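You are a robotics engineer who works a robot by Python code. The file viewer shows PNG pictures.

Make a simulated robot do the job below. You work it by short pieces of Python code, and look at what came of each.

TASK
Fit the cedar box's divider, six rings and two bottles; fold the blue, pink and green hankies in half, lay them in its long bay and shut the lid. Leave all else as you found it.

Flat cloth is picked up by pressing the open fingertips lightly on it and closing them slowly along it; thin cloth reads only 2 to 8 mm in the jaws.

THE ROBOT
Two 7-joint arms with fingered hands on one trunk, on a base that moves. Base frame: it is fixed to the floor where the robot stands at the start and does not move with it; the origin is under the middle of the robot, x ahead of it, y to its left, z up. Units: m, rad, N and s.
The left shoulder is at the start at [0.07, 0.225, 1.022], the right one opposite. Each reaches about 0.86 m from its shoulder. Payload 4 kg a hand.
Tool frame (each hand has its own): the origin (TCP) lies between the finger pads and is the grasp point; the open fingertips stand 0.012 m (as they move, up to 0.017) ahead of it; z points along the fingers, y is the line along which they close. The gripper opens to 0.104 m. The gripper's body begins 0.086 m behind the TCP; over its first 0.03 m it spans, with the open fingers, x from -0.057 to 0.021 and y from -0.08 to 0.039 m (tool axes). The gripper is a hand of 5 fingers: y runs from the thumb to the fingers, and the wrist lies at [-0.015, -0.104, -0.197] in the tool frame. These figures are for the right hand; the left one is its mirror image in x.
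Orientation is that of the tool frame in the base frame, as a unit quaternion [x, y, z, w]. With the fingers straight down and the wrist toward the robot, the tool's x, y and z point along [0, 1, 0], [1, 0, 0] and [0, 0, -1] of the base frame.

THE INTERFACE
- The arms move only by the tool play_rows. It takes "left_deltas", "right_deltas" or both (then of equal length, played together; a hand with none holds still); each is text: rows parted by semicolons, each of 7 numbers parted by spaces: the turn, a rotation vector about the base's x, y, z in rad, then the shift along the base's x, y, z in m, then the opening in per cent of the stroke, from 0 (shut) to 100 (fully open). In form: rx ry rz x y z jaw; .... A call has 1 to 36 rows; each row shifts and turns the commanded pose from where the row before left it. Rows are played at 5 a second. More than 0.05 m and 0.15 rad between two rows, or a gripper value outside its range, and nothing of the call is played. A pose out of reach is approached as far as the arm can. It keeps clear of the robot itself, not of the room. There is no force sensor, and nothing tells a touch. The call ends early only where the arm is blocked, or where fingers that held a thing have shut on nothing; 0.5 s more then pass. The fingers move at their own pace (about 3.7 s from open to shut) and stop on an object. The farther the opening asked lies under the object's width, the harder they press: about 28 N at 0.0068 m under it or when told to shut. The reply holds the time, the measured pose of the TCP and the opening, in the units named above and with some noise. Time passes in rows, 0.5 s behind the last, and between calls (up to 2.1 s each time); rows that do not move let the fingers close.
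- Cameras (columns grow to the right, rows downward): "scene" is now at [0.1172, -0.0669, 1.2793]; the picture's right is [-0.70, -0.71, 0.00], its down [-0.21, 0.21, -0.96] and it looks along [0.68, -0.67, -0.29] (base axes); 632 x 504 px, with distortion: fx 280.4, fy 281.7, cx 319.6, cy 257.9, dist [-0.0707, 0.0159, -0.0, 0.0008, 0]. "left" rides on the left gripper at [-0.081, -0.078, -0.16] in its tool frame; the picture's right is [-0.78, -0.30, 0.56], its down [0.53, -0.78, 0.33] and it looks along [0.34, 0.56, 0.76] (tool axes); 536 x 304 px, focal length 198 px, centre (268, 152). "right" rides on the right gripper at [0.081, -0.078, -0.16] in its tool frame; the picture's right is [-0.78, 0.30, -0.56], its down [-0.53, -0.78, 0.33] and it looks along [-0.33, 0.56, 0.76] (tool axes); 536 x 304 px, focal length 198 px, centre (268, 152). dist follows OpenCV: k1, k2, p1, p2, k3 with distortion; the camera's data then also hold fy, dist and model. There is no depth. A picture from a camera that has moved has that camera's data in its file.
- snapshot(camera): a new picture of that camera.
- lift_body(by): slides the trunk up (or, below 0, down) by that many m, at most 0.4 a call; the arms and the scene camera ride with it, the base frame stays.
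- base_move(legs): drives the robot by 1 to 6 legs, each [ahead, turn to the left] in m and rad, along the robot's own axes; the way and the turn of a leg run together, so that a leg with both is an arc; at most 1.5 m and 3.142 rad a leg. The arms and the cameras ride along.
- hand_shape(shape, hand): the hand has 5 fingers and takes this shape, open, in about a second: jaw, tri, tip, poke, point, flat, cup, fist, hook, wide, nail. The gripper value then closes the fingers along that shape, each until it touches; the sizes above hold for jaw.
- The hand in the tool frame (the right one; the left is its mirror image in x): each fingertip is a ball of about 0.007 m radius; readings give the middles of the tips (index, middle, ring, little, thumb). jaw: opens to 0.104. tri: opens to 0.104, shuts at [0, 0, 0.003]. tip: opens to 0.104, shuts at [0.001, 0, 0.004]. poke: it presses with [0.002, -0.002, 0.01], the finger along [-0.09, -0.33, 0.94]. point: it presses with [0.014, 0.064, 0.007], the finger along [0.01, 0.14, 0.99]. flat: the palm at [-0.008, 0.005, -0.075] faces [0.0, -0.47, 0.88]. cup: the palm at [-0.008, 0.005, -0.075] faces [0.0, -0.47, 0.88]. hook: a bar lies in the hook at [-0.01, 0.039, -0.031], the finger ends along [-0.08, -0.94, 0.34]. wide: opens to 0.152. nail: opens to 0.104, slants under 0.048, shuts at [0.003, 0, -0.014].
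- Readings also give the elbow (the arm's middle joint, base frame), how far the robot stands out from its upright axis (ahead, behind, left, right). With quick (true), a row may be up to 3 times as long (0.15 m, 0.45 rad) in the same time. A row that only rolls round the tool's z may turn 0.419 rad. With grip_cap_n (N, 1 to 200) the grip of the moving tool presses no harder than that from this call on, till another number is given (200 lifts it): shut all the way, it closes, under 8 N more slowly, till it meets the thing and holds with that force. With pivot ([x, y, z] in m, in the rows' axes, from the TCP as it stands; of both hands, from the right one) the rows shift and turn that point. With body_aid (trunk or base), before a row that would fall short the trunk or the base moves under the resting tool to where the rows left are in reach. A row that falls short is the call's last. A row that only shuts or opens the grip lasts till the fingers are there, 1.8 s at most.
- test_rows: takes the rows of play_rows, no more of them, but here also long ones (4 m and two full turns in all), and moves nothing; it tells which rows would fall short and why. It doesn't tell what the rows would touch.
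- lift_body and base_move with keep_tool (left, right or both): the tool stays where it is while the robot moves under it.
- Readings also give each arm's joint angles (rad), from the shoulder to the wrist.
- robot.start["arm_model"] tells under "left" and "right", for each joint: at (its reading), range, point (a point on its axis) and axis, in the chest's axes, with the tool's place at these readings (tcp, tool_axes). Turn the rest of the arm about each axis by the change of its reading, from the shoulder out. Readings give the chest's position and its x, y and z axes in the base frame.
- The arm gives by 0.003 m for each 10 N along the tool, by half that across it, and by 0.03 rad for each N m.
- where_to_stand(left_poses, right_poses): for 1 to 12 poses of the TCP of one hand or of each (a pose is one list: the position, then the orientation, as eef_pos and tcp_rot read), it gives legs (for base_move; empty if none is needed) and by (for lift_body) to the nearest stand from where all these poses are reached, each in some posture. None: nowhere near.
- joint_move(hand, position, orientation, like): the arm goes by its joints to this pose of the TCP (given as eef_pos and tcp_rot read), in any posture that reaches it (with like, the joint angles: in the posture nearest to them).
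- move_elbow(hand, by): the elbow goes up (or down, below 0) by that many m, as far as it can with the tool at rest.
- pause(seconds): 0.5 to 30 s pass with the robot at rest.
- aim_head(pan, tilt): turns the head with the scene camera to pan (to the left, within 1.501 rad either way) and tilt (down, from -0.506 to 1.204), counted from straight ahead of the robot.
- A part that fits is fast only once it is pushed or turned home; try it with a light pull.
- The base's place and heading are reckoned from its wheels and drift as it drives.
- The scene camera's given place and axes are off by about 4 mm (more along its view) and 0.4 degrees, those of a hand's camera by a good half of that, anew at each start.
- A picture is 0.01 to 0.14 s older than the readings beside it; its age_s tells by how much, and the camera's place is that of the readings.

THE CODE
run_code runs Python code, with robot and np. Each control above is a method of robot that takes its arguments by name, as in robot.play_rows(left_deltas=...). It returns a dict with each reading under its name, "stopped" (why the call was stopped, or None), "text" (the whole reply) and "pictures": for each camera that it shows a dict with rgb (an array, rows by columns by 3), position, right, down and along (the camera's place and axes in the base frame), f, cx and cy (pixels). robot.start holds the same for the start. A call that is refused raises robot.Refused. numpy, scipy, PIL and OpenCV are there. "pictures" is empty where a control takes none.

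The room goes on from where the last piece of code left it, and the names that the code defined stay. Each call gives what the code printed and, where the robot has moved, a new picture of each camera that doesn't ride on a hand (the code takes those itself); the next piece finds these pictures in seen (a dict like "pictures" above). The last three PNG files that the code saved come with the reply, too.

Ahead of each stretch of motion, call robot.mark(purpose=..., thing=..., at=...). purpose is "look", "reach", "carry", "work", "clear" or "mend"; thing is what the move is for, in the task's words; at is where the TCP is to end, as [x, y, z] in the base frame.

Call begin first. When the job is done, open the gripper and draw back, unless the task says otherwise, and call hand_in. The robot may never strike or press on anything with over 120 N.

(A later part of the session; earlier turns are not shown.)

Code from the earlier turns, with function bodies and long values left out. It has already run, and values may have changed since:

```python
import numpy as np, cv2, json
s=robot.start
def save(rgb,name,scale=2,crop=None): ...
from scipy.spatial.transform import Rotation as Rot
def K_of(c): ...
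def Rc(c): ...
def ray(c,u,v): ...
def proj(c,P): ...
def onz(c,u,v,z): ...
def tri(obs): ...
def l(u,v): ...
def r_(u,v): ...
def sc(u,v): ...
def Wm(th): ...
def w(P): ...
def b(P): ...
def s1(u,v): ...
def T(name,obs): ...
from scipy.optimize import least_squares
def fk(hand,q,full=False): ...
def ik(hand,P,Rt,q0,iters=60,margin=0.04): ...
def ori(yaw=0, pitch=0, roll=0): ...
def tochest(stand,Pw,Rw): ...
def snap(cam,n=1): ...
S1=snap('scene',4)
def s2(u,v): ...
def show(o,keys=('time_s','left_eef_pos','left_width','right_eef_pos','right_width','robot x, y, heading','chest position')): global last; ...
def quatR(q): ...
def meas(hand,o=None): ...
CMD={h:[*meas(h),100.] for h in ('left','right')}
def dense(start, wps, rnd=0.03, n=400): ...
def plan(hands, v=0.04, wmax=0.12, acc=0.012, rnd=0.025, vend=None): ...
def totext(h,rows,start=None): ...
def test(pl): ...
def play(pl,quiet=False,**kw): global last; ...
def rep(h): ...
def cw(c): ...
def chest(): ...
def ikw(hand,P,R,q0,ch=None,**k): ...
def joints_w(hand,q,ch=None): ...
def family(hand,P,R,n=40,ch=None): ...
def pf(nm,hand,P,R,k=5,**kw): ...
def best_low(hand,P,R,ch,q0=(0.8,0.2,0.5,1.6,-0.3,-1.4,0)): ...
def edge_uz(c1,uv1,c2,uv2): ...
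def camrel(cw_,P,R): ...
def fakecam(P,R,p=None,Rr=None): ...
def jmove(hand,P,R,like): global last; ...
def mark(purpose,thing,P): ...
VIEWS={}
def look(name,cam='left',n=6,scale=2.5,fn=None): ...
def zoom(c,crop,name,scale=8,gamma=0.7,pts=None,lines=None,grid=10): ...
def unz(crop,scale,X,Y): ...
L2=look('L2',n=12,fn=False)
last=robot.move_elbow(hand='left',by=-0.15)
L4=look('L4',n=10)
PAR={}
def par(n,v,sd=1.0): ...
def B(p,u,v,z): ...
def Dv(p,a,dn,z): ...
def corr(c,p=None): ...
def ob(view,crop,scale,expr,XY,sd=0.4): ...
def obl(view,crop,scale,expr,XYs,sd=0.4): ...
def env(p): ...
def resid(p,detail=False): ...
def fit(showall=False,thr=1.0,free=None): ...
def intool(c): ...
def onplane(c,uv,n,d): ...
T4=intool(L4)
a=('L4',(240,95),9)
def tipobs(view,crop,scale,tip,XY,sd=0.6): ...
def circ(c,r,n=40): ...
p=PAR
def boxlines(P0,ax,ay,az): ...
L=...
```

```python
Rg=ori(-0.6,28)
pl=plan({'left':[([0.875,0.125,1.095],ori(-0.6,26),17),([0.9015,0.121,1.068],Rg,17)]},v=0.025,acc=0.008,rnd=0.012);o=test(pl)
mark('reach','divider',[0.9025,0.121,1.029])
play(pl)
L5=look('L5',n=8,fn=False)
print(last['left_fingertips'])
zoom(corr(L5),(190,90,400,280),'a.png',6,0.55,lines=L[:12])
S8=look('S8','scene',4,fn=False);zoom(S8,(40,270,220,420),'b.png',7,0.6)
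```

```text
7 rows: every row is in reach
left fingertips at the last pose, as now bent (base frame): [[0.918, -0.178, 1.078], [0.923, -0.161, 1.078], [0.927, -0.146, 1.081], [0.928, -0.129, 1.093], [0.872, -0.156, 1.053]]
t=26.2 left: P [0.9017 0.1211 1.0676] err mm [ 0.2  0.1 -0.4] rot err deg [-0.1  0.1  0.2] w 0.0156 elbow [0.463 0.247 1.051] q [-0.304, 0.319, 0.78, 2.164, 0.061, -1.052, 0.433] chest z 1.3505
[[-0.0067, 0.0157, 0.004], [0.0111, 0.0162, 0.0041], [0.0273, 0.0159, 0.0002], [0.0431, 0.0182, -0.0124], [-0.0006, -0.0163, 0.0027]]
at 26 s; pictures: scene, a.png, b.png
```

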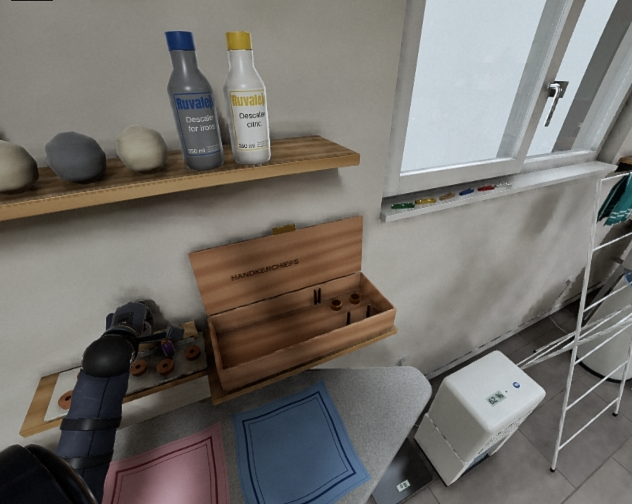

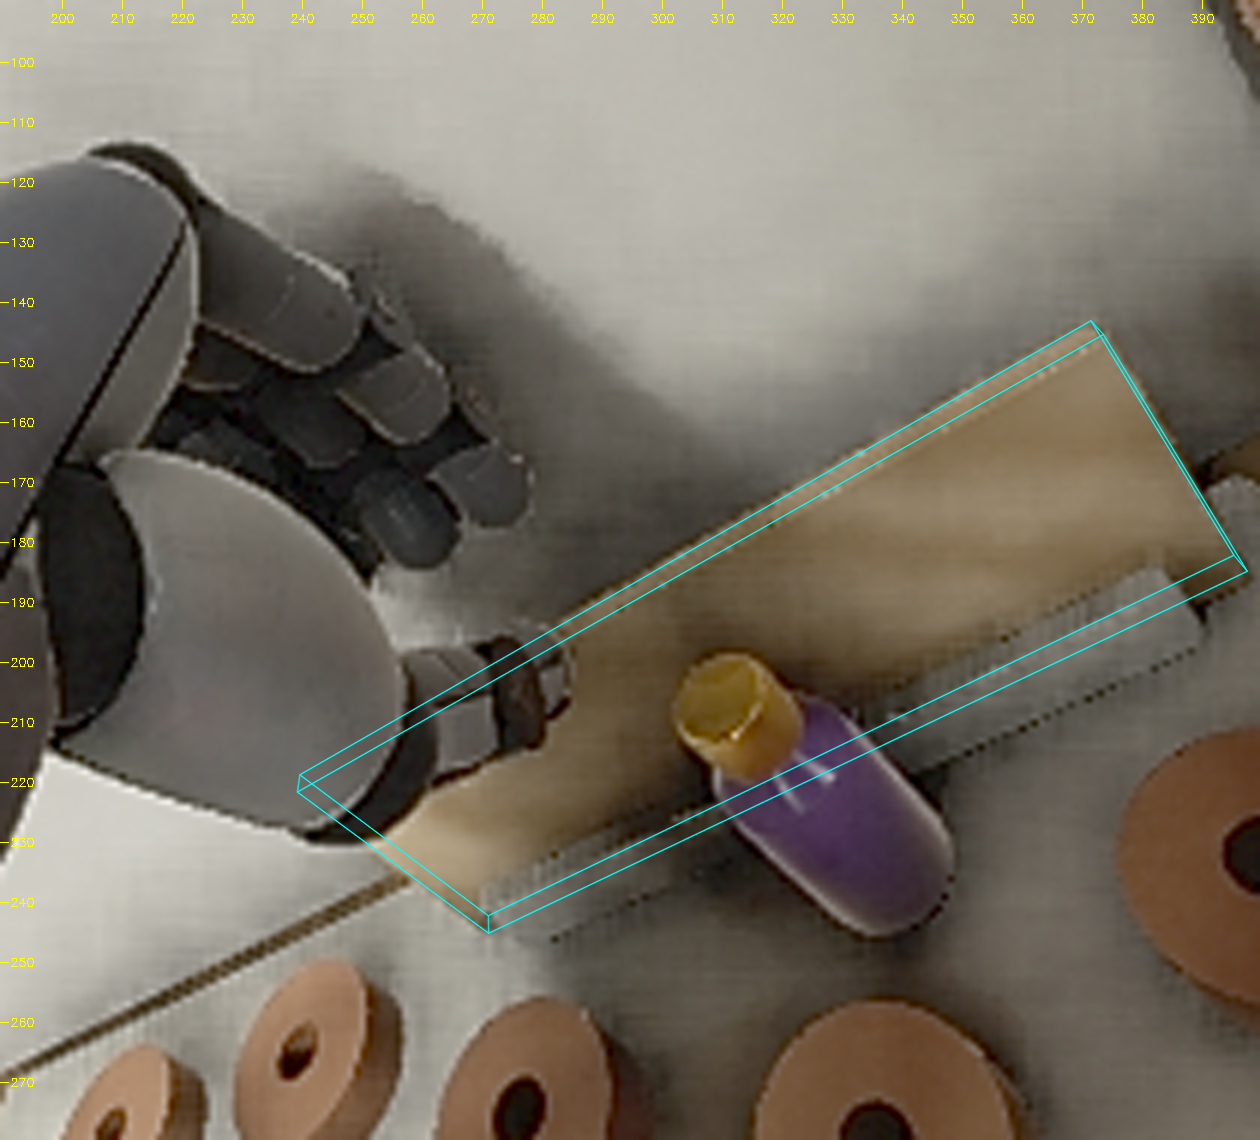

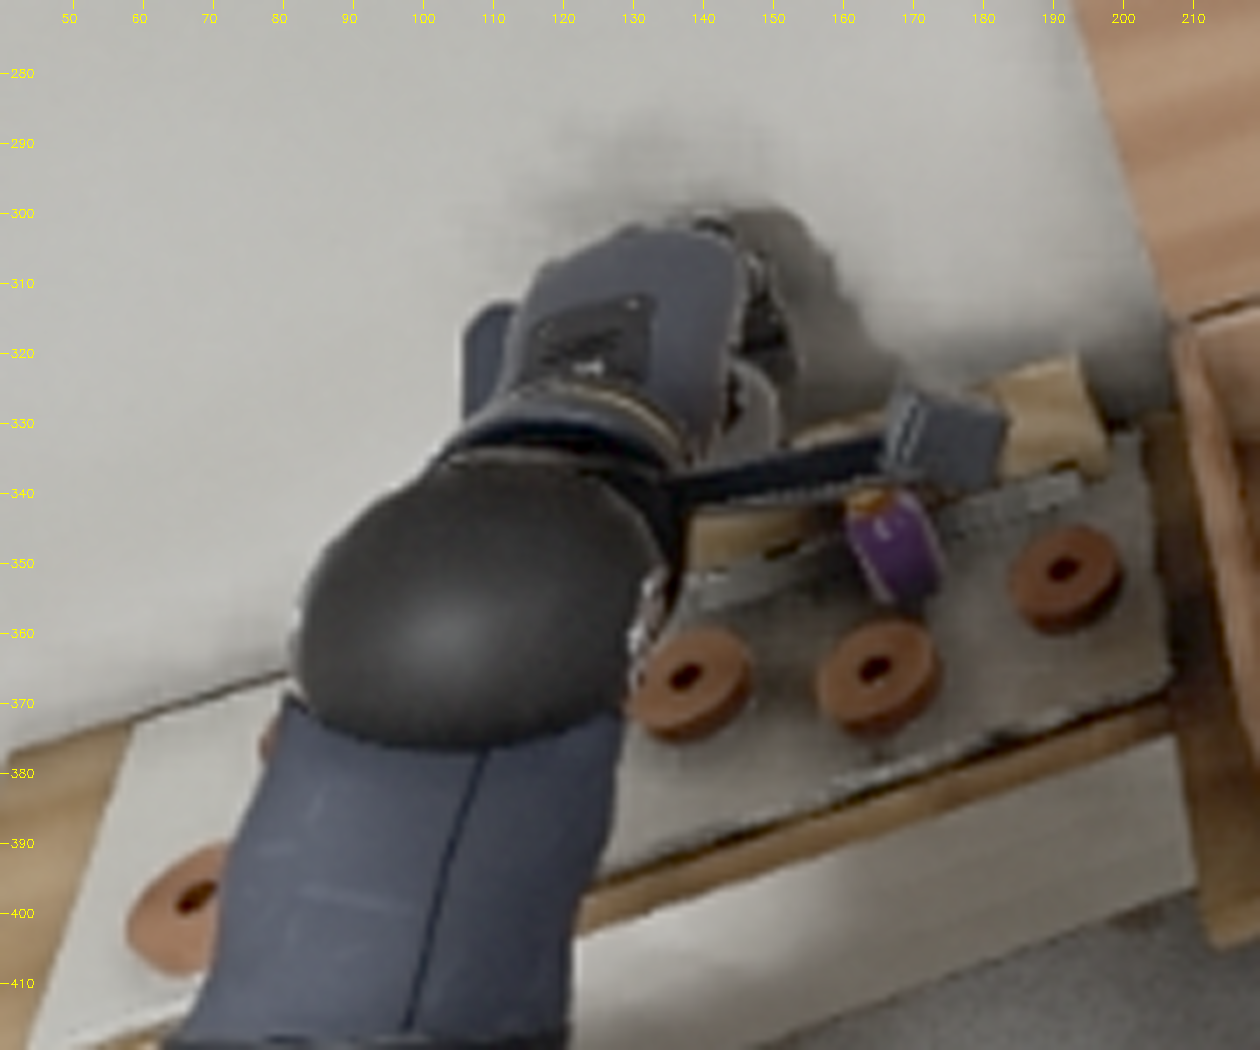

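```python
a=('L5',(190,90),6)
ob(*a,'D(-1,0,dz)',(1094,325),.5);ob(*a,'D(-1,-.002,zt)',(1246,571),.6);ob(*a,'(b2u,b2v,zcap)',(718,698),.4);ob(*a,'(r3u,r3v,zring)',(297,1053),.3);ob(*a,'(r4u,r4v,zring)',(520,1108),.4);ob(*a,'(r2u,r2v,zring)',(112,1130),.6)
obl(*a,'B(uw,0,zsh),B(uw,.3,zsh)',[(0,1066),(400,873)],.5);obl(*a,'D(-1,.002,dz),D(1,.002,dz)',[(620,585),(900,428)],.5)
fit();p=PAR
T5=intool(L5);print('PIP',onplane(T5,unz((190,90),6,385,315),[1,0,0],-0.017),'DIP',onplane(T5,unz((190,90),6,478,410),[1,0,0],-0.015))
```

```text
rms 0.8811823163467193
left_tx=0.0006±0.5  left_rx=-0.0081±2.0  left_ty=0.0000±0.6  left_ry=-0.0035±2.1  left_tz=-0.0029±1.0  left_rz=0.0001±1.1  right_tx=-0.0000±2.0  right_rx=-0.0000±4.0  right_ty=0.0000±2.0  right_ry=-0.0000±4.0  right_tz=0.0000±2.0  right_rz=0.0000±4.0  scene_tx=-0.0045±2.5  scene_rx=0.0006±3.2  scene_ty=-0.0023±2.5  scene_ry=0.0085±3.0  scene_tz=0.0115±1.3  scene_rz=-0.0010±1.2  psi=-0.0126±1.2  ub=0.8904±1.2  uf=0.7267±0.9  vl=-0.0194±0.8  vr=-0.4635±0.7  t=0.0071±0.4  zf=0.9881±1.1  zr=1.0506±1.0  us=0.8498±1.2  vs1=-0.3606±0.7  vs2=-0.4243±0.8  zs=1.0053±1.2  up=0.7782±1.1  vp1=-0.3603±0.6  vp2=-0.4244±0.6  zp=1.0344±1.1  vsl=-0.3162±0.6  hs=0.0071±0.3  zsl=1.0464±1.2  zt=0.9899±1.3  zring=0.9999±1.0  zcap=1.0418±1.2  du=0.9049±1.4  dv=0.1020±0.7  dL=0.1593±0.8  dz=1.0482±1.1  dpsi=-0.0059±5.1  uw=0.9318±2.0  zsh=0.9803±1.7  r1u=0.8351±1.2  r1v=0.3090±1.1  r2u=0.8914±1.4  r2v=0.2826±1.3  r3u=0.8890±1.3  r3v=0.2245±1.1  r4u=0.8602±1.2  r4v=0.1677±0.9  r5u=0.8369±1.1  r5v=0.1070±0.7  r6u=0.8531±1.1  r6v=0.0435±0.7  b1u=0.8326±1.7  b1v=0.2405±1.2  b2u=0.8809±1.4  b2v=0.0959±0.8  shu=0.7962±1.5  shv=0.3966±1.9  tru=0.7995±1.5  trv=0.3506±1.6  trv2=0.0170±1000.0
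L2 B(ub,vr,zf) [ 1.2 -1. ]
L2 B(uf+.003,vsl-hs-.001,zsl) [0.6 1.1]
L2 B(uf+.003,vsl+hs+.001,zsl) [0.4 1.4]
L2 B(uf,vr,zr),B(uf,vl,zr) [-1.1]
L3 B(uf+.003,vsl-hs-.001,zsl) [2.1 0.8]
L3 B(uf+.003,vsl+hs+.001,zsl) [2.7 1. ]
L3 D(-1,.002,dz),D(1,.002,dz) [-2.3]
L4 B(ub+t,vl+t,zr) [-0.4 -1.1]
S7 B(uf,vl,zr) [-1.7  0.8]
PIP [-0.017   0.0295 -0.0343] DIP [-0.015   0.0221 -0.0101]
at 26 s; pictures: none, as the robot has not moved
```

```python
def grip(hand,j,rows=1,**kw):
    pl={hand:[(CMD[hand][0],CMD[hand][1],j)]*rows};return play(pl,**kw)
ug=PAR['du']-0.003
print(ug)
pl=plan({'left':[([ug,0.1215,1.030],Rg,17)]},v=0.012,acc=0.006)
pl['left']+= [(np.array([ug+0.001,0.1215,1.030]),Rg,0)]*4
play(pl,grip_cap_n=6)
print(last['left_fingertips'])
L6=look('L6',n=6,fn=False)
zoom(corr(L6),(190,90,400,280),'a.png',6,0.55,lines=L[:12])
```

```text
0.9018628301621422
t=29.1 left: P [0.902  0.1222 1.0299] err mm [-0.9  0.7 -0.1] rot err deg [-0.2  0.2  0. ] w 0.0022 elbow [0.446 0.24  1.047] q [-0.318, 0.26, 0.756, 2.091, 0.019, -0.93, 0.433] chest z 1.3505
[[-0.0066, 0.0036, 0.004], [0.0109, 0.0064, 0.0027], [0.0277, 0.0047, 0.0011], [0.0413, 0.0099, -0.0118], [-0.0006, -0.0131, 0.003]]
at 29 s; pictures: scene, a.png
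```

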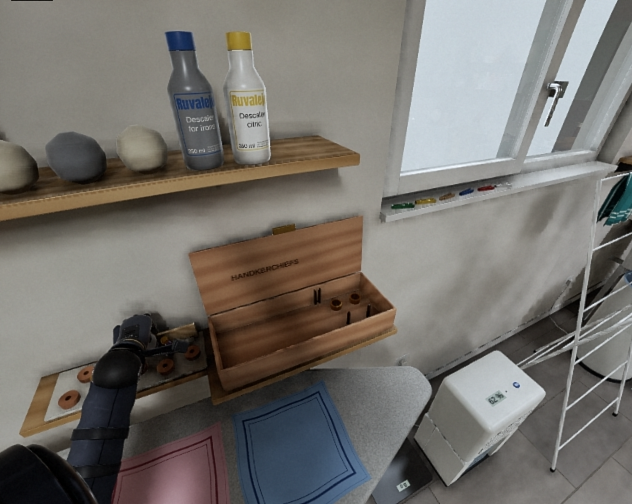

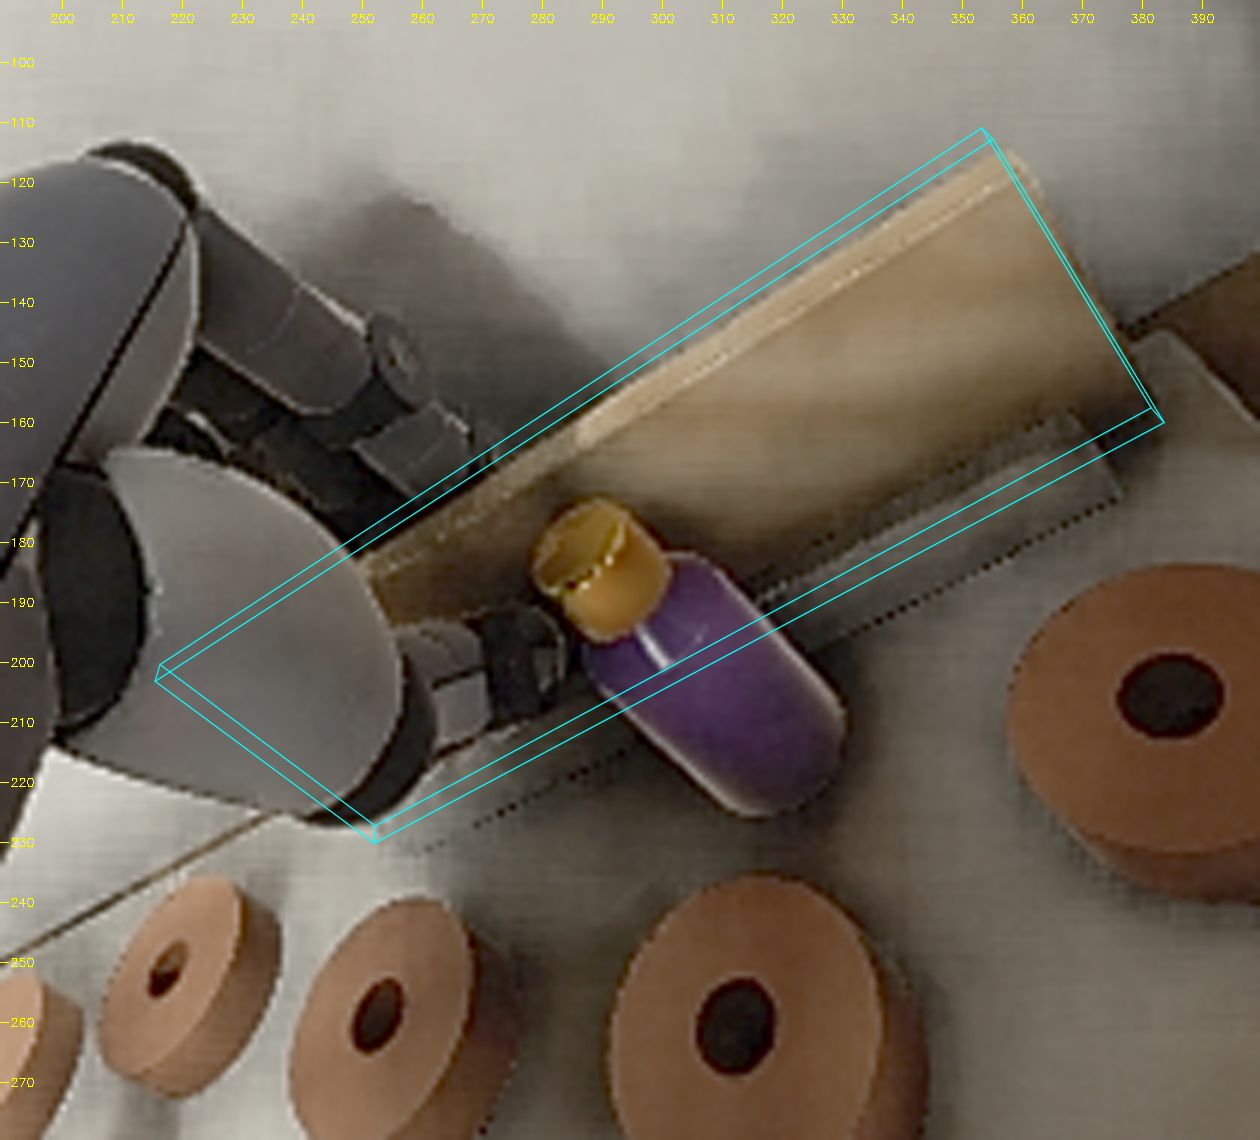

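```python
mark('carry','divider',[0.86,0.09,1.115])
pl=plan({'left':[([0.902,0.1215,1.055],Rg,0),([0.895,0.1215,1.10],ori(-0.6,24),0),([0.86,0.10,1.118],ori(-8,18),0)]},v=0.018,acc=0.005,rnd=0.012)
play(pl)
print(last['left_fingertips'])
L7=look('L7',n=6,fn=False)
zoom(corr(L7),(190,60,430,280),'a.png',5,0.55)
S8=look('S8','scene',4,fn=False);zoom(S8,(40,270,220,420),'b.png',7,0.6)
```

```text
t=31.4 left: P [0.8602 0.1004 1.1179] err mm [ 0.2  0.4 -0.1] rot err deg [-0.1 -0.1  0.1] w 0.0014 elbow [0.506 0.273 1.075] q [-0.3, 0.482, 0.846, 2.318, 0.347, -1.429, 0.382] chest z 1.3513
[[-0.0074, 0.0053, 0.005], [0.0109, 0.0064, 0.0027], [0.0286, 0.0021, 0.0002], [0.0419, 0.0093, -0.0133], [0.0001, -0.0116, 0.003]]
at 31 s; pictures: scene, a.png, b.png
```

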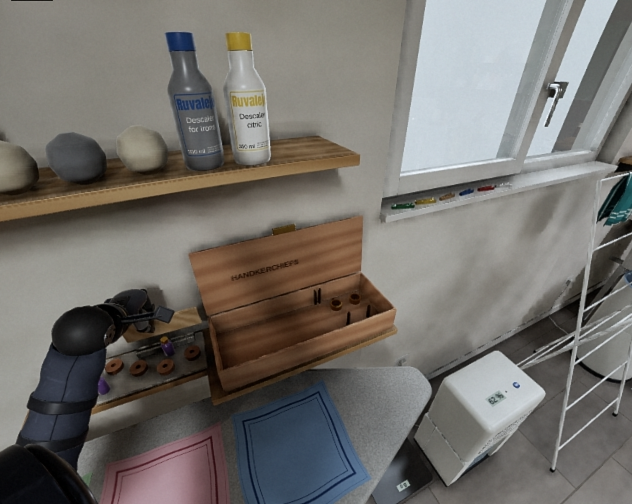

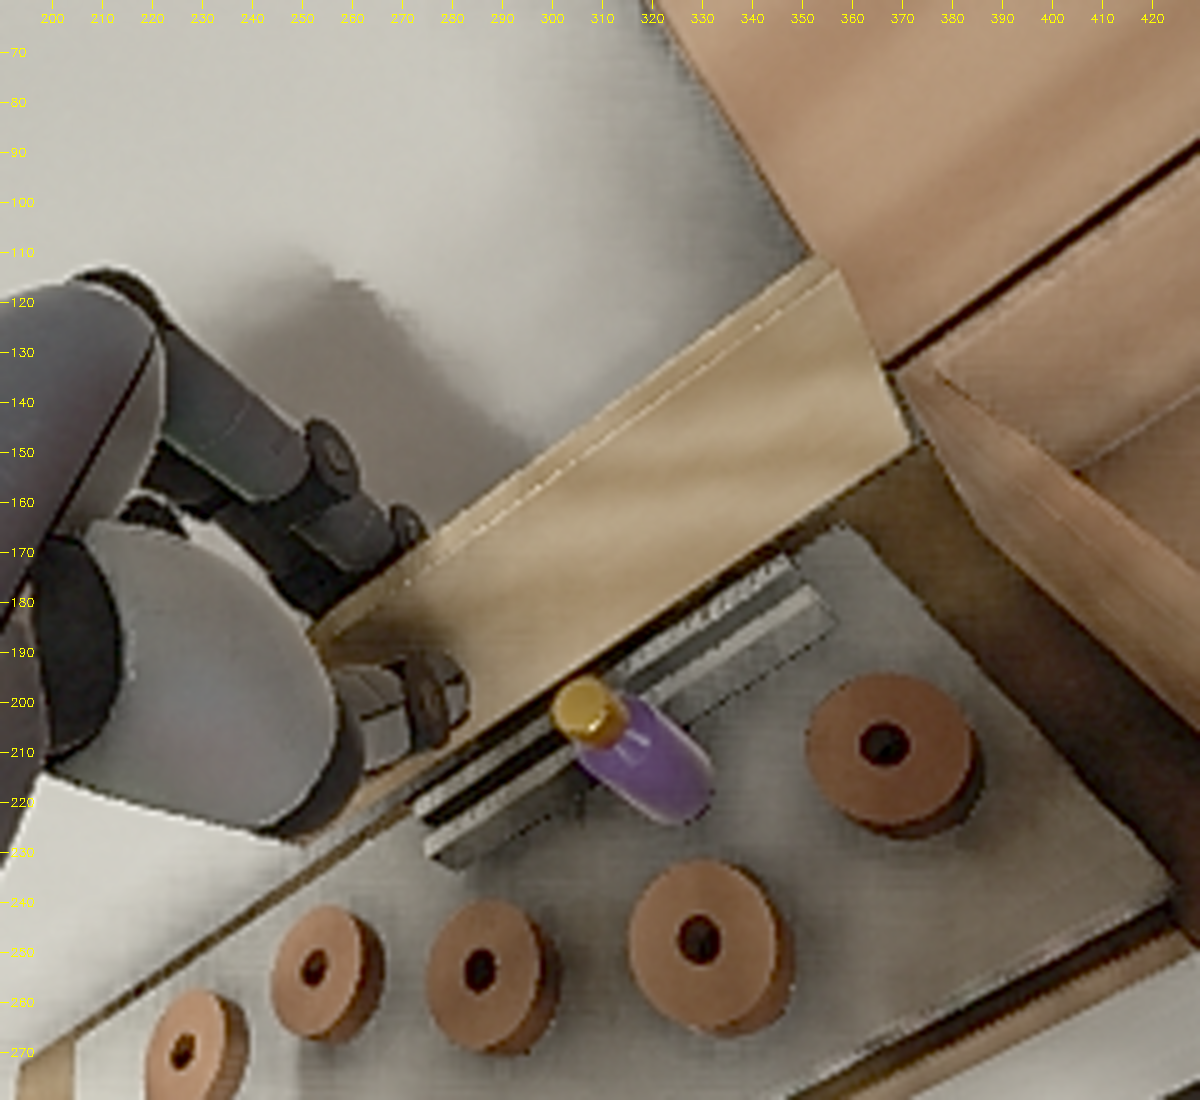

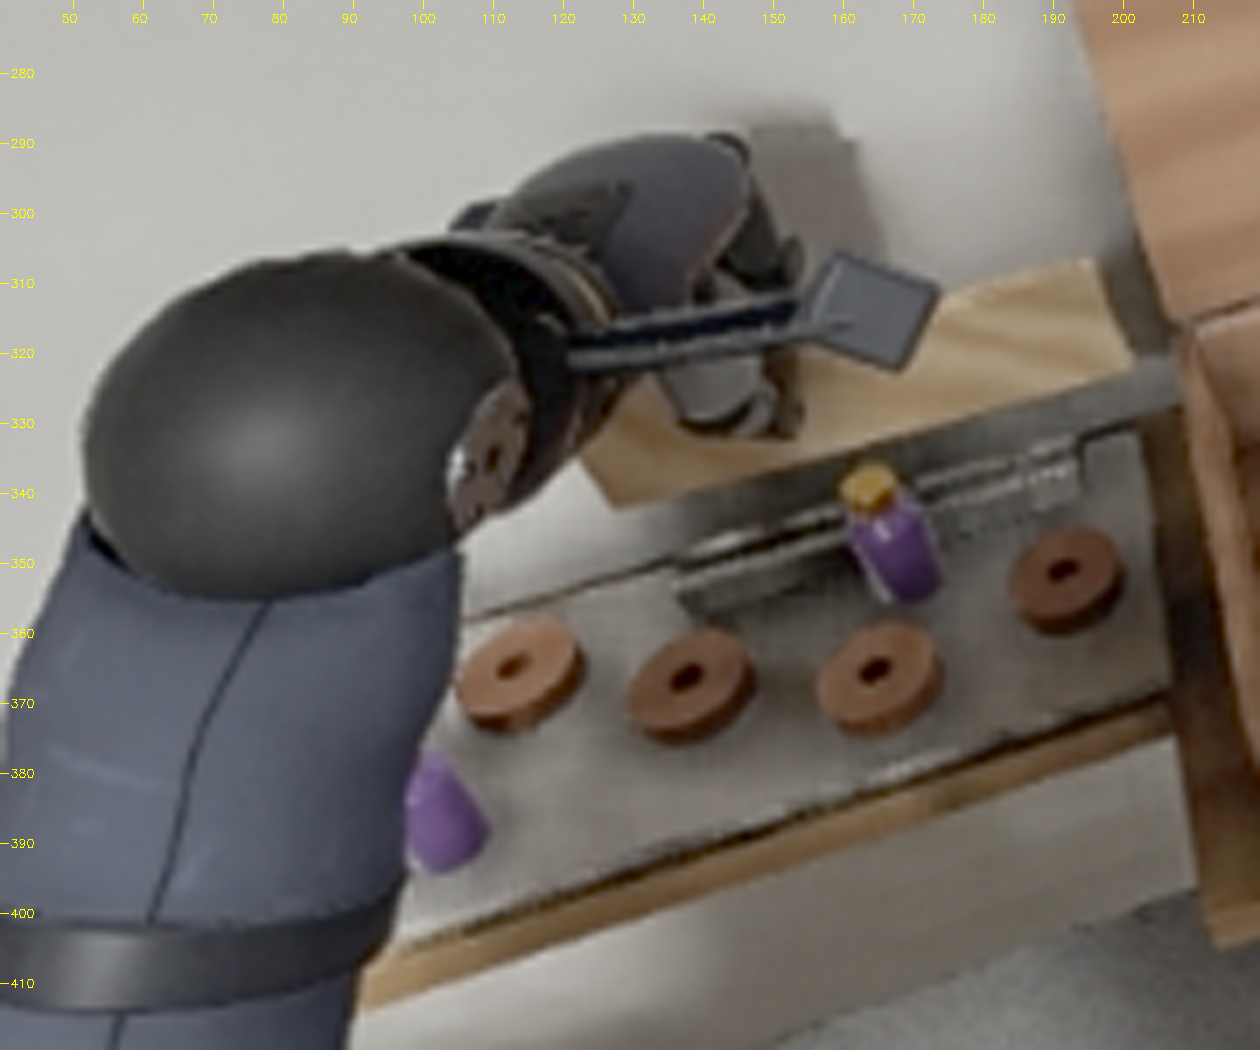

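```python
DL,DH,DT=0.1595,0.0585,0.005
def fitobj(obs,x0,dims=None,prior=(0.01,0.3)):
    # obs: (cam, kind, local point(s), uv, sd, toolpose); x: translation + rotvec in tool frame
    def f(x):
        Ro=Rot.from_rotvec(x[3:6]).as_matrix();r=[]
        for c,k,X,uv,sd,(P,R) in obs:
            Xw=(np.atleast_2d(X)@Ro.T+x[:3])@R.T+P
            if k=='p': r.extend((proj(c,Xw)[0]-uv)/sd)
            else:
                o_,r1=ray(c,*uv);n=np.cross(Xw[0]-o_,Xw[1]-o_);n/=np.linalg.norm(n);r.append(n@r1*c['f']/(r1@c['along'])/sd)
        return np.r_[r,(x[:3]-x0[:3])/prior[0],(x[3:6]-x0[3:6])/prior[1]]
    r=least_squares(f,x0,x_scale=1e-3);sd=np.sqrt(np.diag(np.linalg.inv(r.jac.T@r.jac)))
    print('t mm',np.round(r.x[:3]*1000,1),'±',np.round(sd[:3]*1000,1),'rot deg',np.round(np.degrees(r.x[3:]),1),'±',np.round(np.degrees(sd[3:]),1),'res',np.round(r.fun[:-6],1))
    return r.x
def dc(sx,sy,sz): return [sx*DL/2,sy*DT/2,sz*DH/2]   # tool-like axes: x along, y to the fingers, z down
def O(c,crop,sc_,X,XYs,sd=0.4,tool=None):
    k='p' if np.ndim(X)==1 else 'l'
    if k=='p':XYs=[XYs]
    return [(corr(c),k,X,np.array(unz(crop,sc_,*XY)),sd,tool or c['tool']) for XY in XYs]
a=(L7,(190,60),5);tl=L7['tool']
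obs=O(*a,dc(-1,1,-1),(818,252),.6)+O(*a,dc(-1,-1,-1),(836,268),.6)+O(*a,dc(-1,-1,1),(912,440),.5)+O(*a,[dc(-1,1,-1),dc(1,1,-1)],[(310,622),(600,412)])+O(*a,[dc(-1,-1,-1),dc(1,-1,-1)],[(405,583),(755,328)])+O(*a,[dc(-1,-1,1),dc(1,-1,1)],[(600,652),(420,775)])
a=(S8,(40,270),7)
obs+=O(*a,dc(-1,0,-1),(1092,260),.6,tl)+O(*a,dc(-1,-1,1),(1136,360),.6,tl)+O(*a,dc(1,-1,1),(612,506),.6,tl)
xd=fitobj(obs,np.array([-0.019,-0.004,0.011,0,0,0.]))
def divlines(x,P,R):
    Ro=R@Rot.from_rotvec(x[3:]).as_matrix();c0=P+R@x[:3]
    return boxlines(c0+Ro@np.array(dc(-1,-1,-1)),Ro[:,0]*DL,Ro[:,1]*DT,Ro[:,2]*DH)
zoom(corr(L7),(190,60,430,280),'a.png',5,0.55,lines=divlines(xd,*tl))
```

```text
t mm [-19.8  -2.7   8.4] ± [0.3 1.  1.8] rot deg [ 7.4  2.6 -6.2] ± [0.6 0.5 0.4] res [-0.1 -0.8  0.4 -0.4  0.1  1.   1.4 -0.5  0.  -0.4 -0.2 -1.3 -0.  -0.1 -1.5  1.9  0.8  0.8]
at 31 s; pictures: a.png
```

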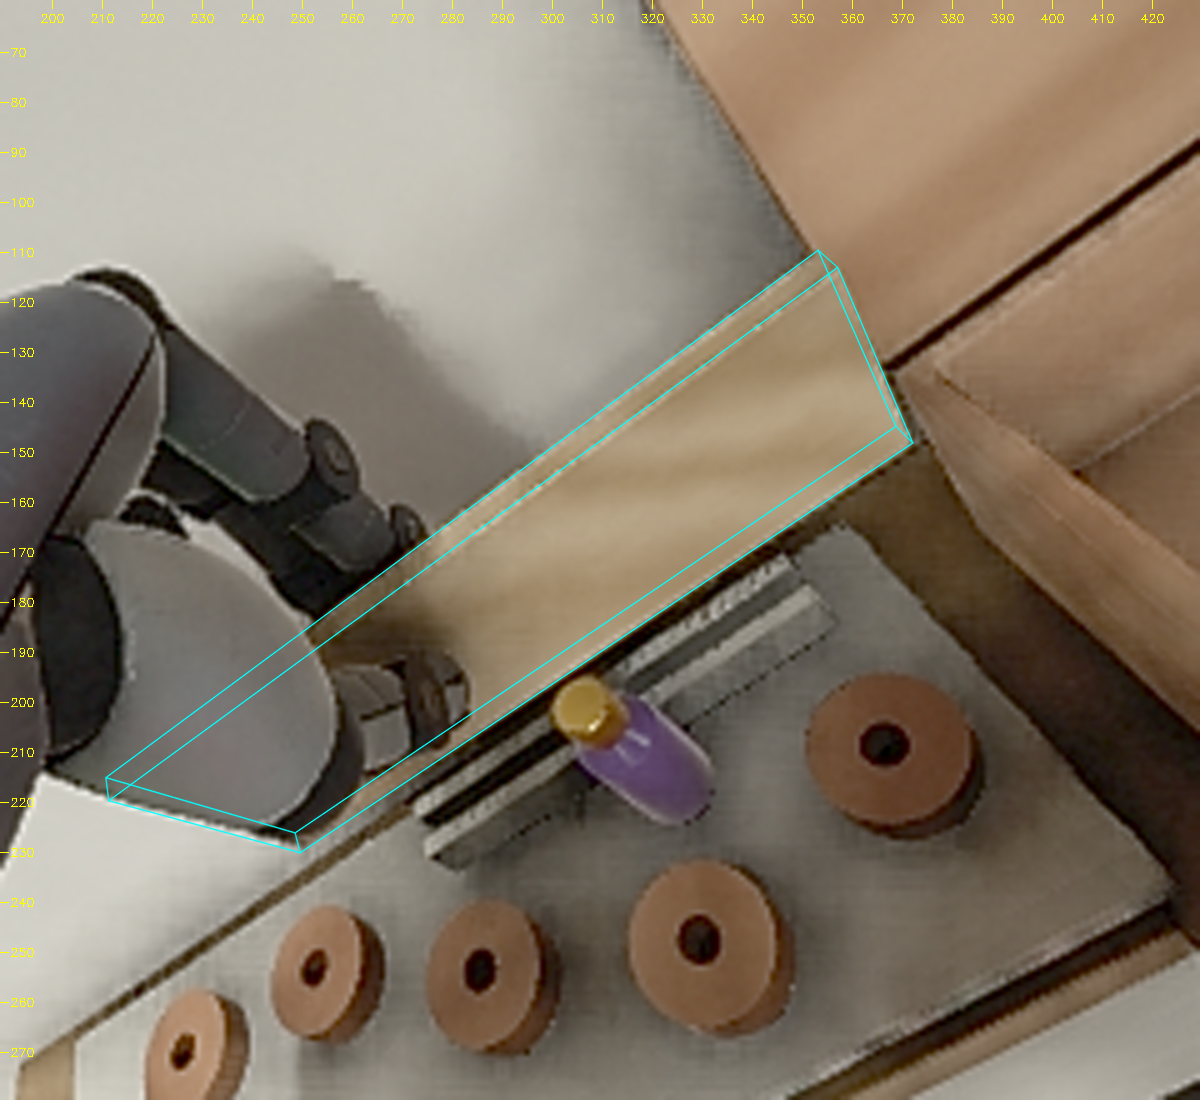

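```python
def toolfor(x,Pobj,Robj):
    R=Robj@Rot.from_rotvec(x[3:6]).as_matrix().T;return np.array(Pobj)-R@x[:3],R
p=PAR;psid=np.degrees(p['psi'])
Pc=B(p,(p['ub']+p['uf'])/2,p['vsl'],p['zr']+0.018+DH/2)
Pt,Rt=toolfor(xd,Pc+[-0.002,0,0],ori(-90+psid));print(Pt,Rt)
pl=plan({'left':[([0.81,0.0,1.125],ori(-30,14),0),([0.81,-0.20,1.12],ori(-75,9),0),(Pt,Rt,0)]},v=0.04,acc=0.008,rnd=0.04);o=test(pl)
mark('carry','divider',Pt)
play(pl,grip_cap_n=15)
print(last['left_fingertips'])
L8=look('L8',n=8,fn=False)
zoom(corr(L8),(170,60,430,300),'a.png',5,0.55,lines=divlines(xd,*L8['tool']))
S9=look('S9','scene',6,fn=False);zoom(corr(S9),(270,230,410,360),'b.png',9,0.6,lines=divlines(xd,*L8['tool']))
```

```text
[ 0.8263 -0.3203  1.1058] [[ 0.9917 -0.1174 -0.0529]
 [-0.1232 -0.9845 -0.1247]
 [-0.0375  0.1302 -0.9908]]
17 rows: every row is in reach
left fingertips at the last pose, as now bent (base frame): [[0.678, -0.562, 1.102], [0.694, -0.57, 1.103], [0.711, -0.573, 1.105], [0.722, -0.585, 1.118], [0.692, -0.549, 1.101]]
t=35.3 left: P [ 0.8264 -0.3199  1.1056] err mm [ 0.1  0.4 -0.2] rot err deg [-0.   0.1  0. ] w 0.0004 elbow [0.691 0.038 1.174] q [0.841, 0.534, -0.283, 1.253, 1.141, -1.4, -0.641] chest z 1.3513
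[[-0.0039, 0.0053, 0.0046], [0.0097, 0.0057, 0.003], [0.0275, 0.0013, -0.0003], [0.0419, 0.0093, -0.0133], [0.0016, -0.011, 0.0031]]
at 35 s; pictures: scene, a.png, b.png
```

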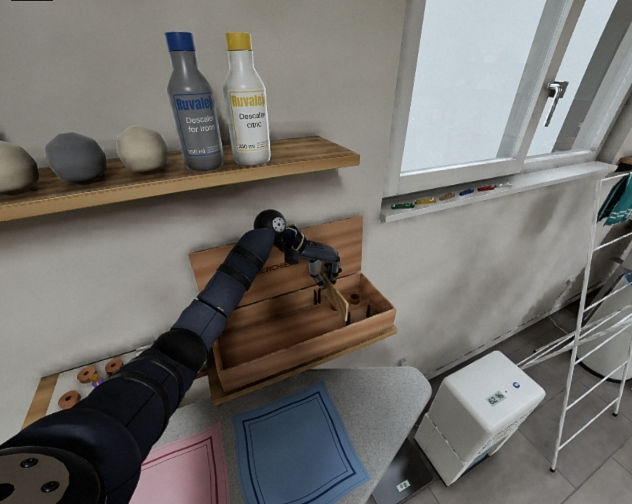

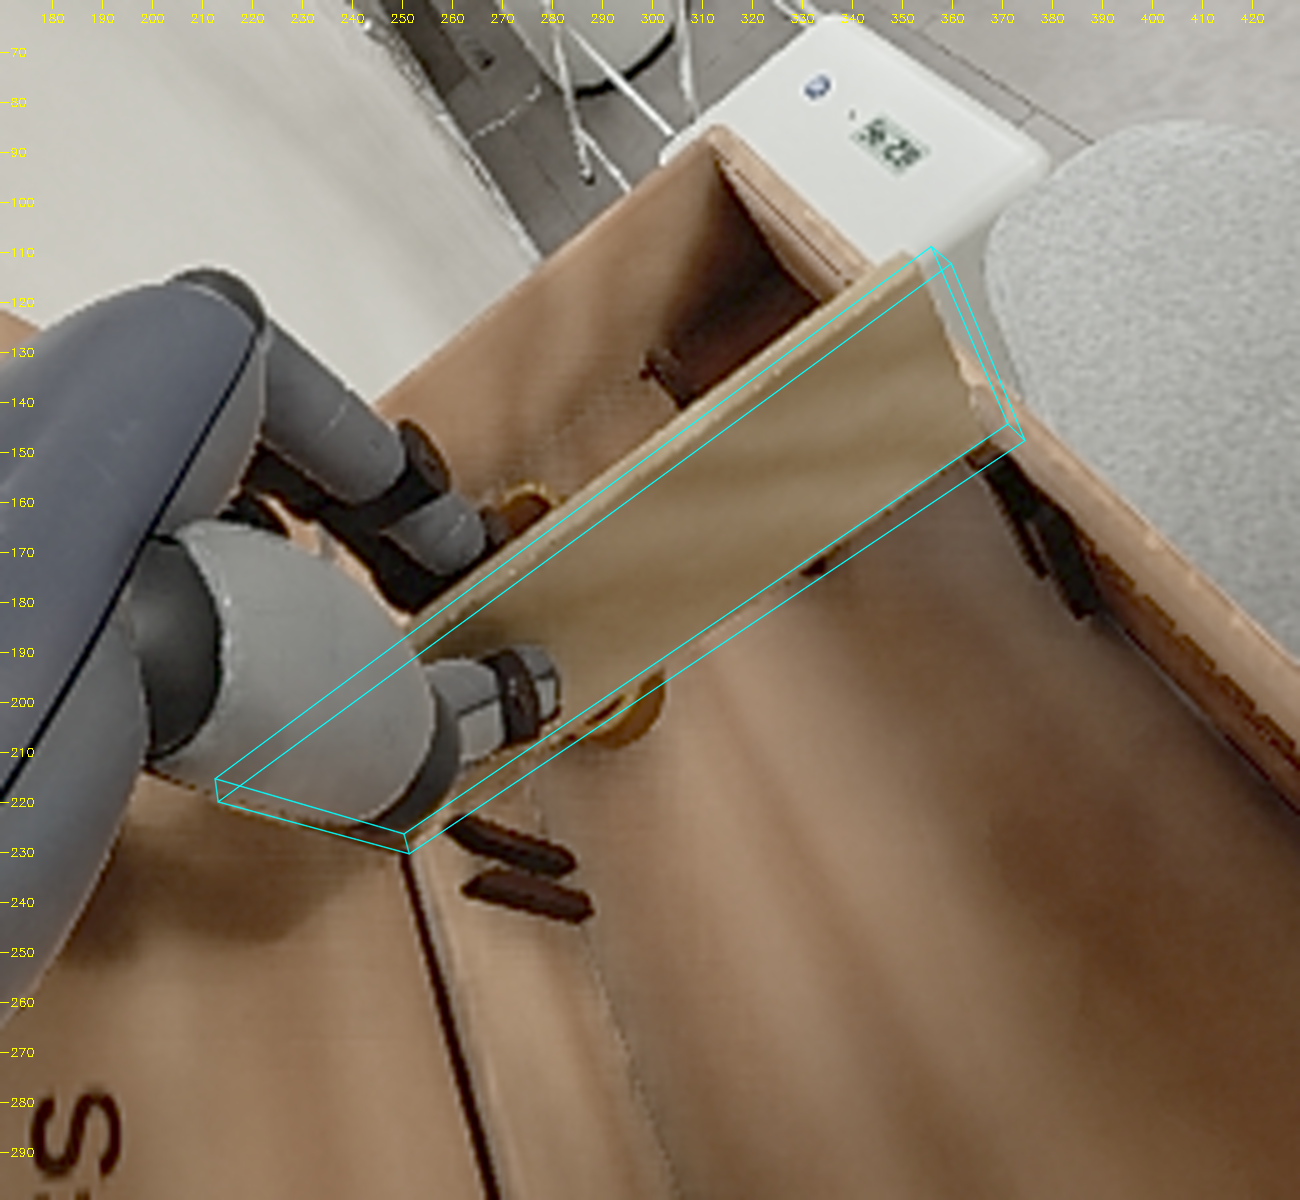

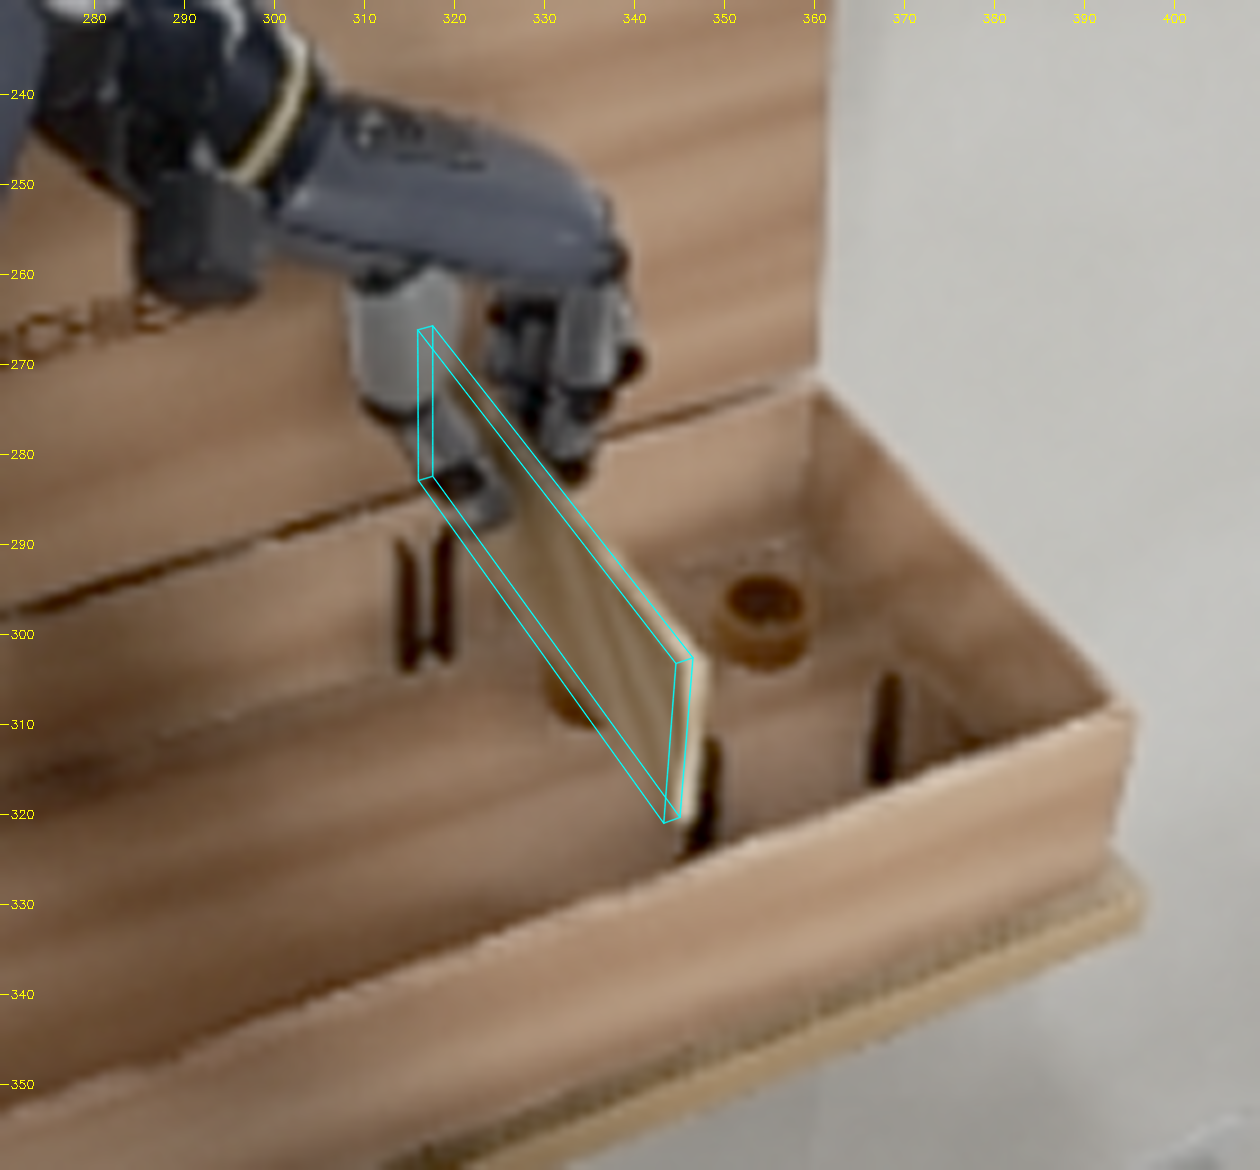

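```python
def boxmodel(p):
    L=[]
    for (u0,u1,v0,v1,z0) in [(p['uf'],p['ub'],p['vr'],p['vl'],p['zf'])]:
        L+=boxlines(B(p,u0,v0,z0),B(p,u1,v0,0)-B(p,u0,v0,0),B(p,u0,v1,0)-B(p,u0,v0,0),[0,0,p['zr']-z0])
    t=p['t'];c4=[B(p,p['uf']-t,p['vr']-t,p['zr']),B(p,p['ub']+t,p['vr']-t,p['zr']),B(p,p['ub']+t,p['vl']+t,p['zr']),B(p,p['uf']-t,p['vl']+t,p['zr'])]
    L+=[[c4[i],c4[(i+1)%4]] for i in range(4)]
    for k in '12':
        L+=[circ(B(p,p['us'],p['vs'+k],p['zs']),0.0118),circ(B(p,p['us'],p['vs'+k],p['zs']),0.0155),circ(B(p,p['us'],p['vs'+k],p['zf']),0.0155)]
        L+=[circ(B(p,p['up'],p['vp'+k],p['zf']),0.004),circ(B(p,p['up'],p['vp'+k],p['zp']),0.0015),circ(B(p,p['up'],p['vp'+k],p['zp']-.006),0.004)]
    for uu in (p['uf']+.003,p['ub']-.003):
        for sg in (-1,1): L+=[[B(p,uu,p['vsl']+sg*p['hs'],p['zf']),B(p,uu,p['vsl']+sg*p['hs'],p['zsl'])]]
    return L
zoom(corr(L8),(290,75,410,195),'a.png',11,0.45)
zoom(corr(L8),(235,145,315,255),'b.png',11,0.5)
zoom(corr(L8),(170,60,536,304),'c.png',4,0.5,lines=boxmodel(PAR))
```

```text
at 35 s; pictures: a.png, b.png, c.png
```

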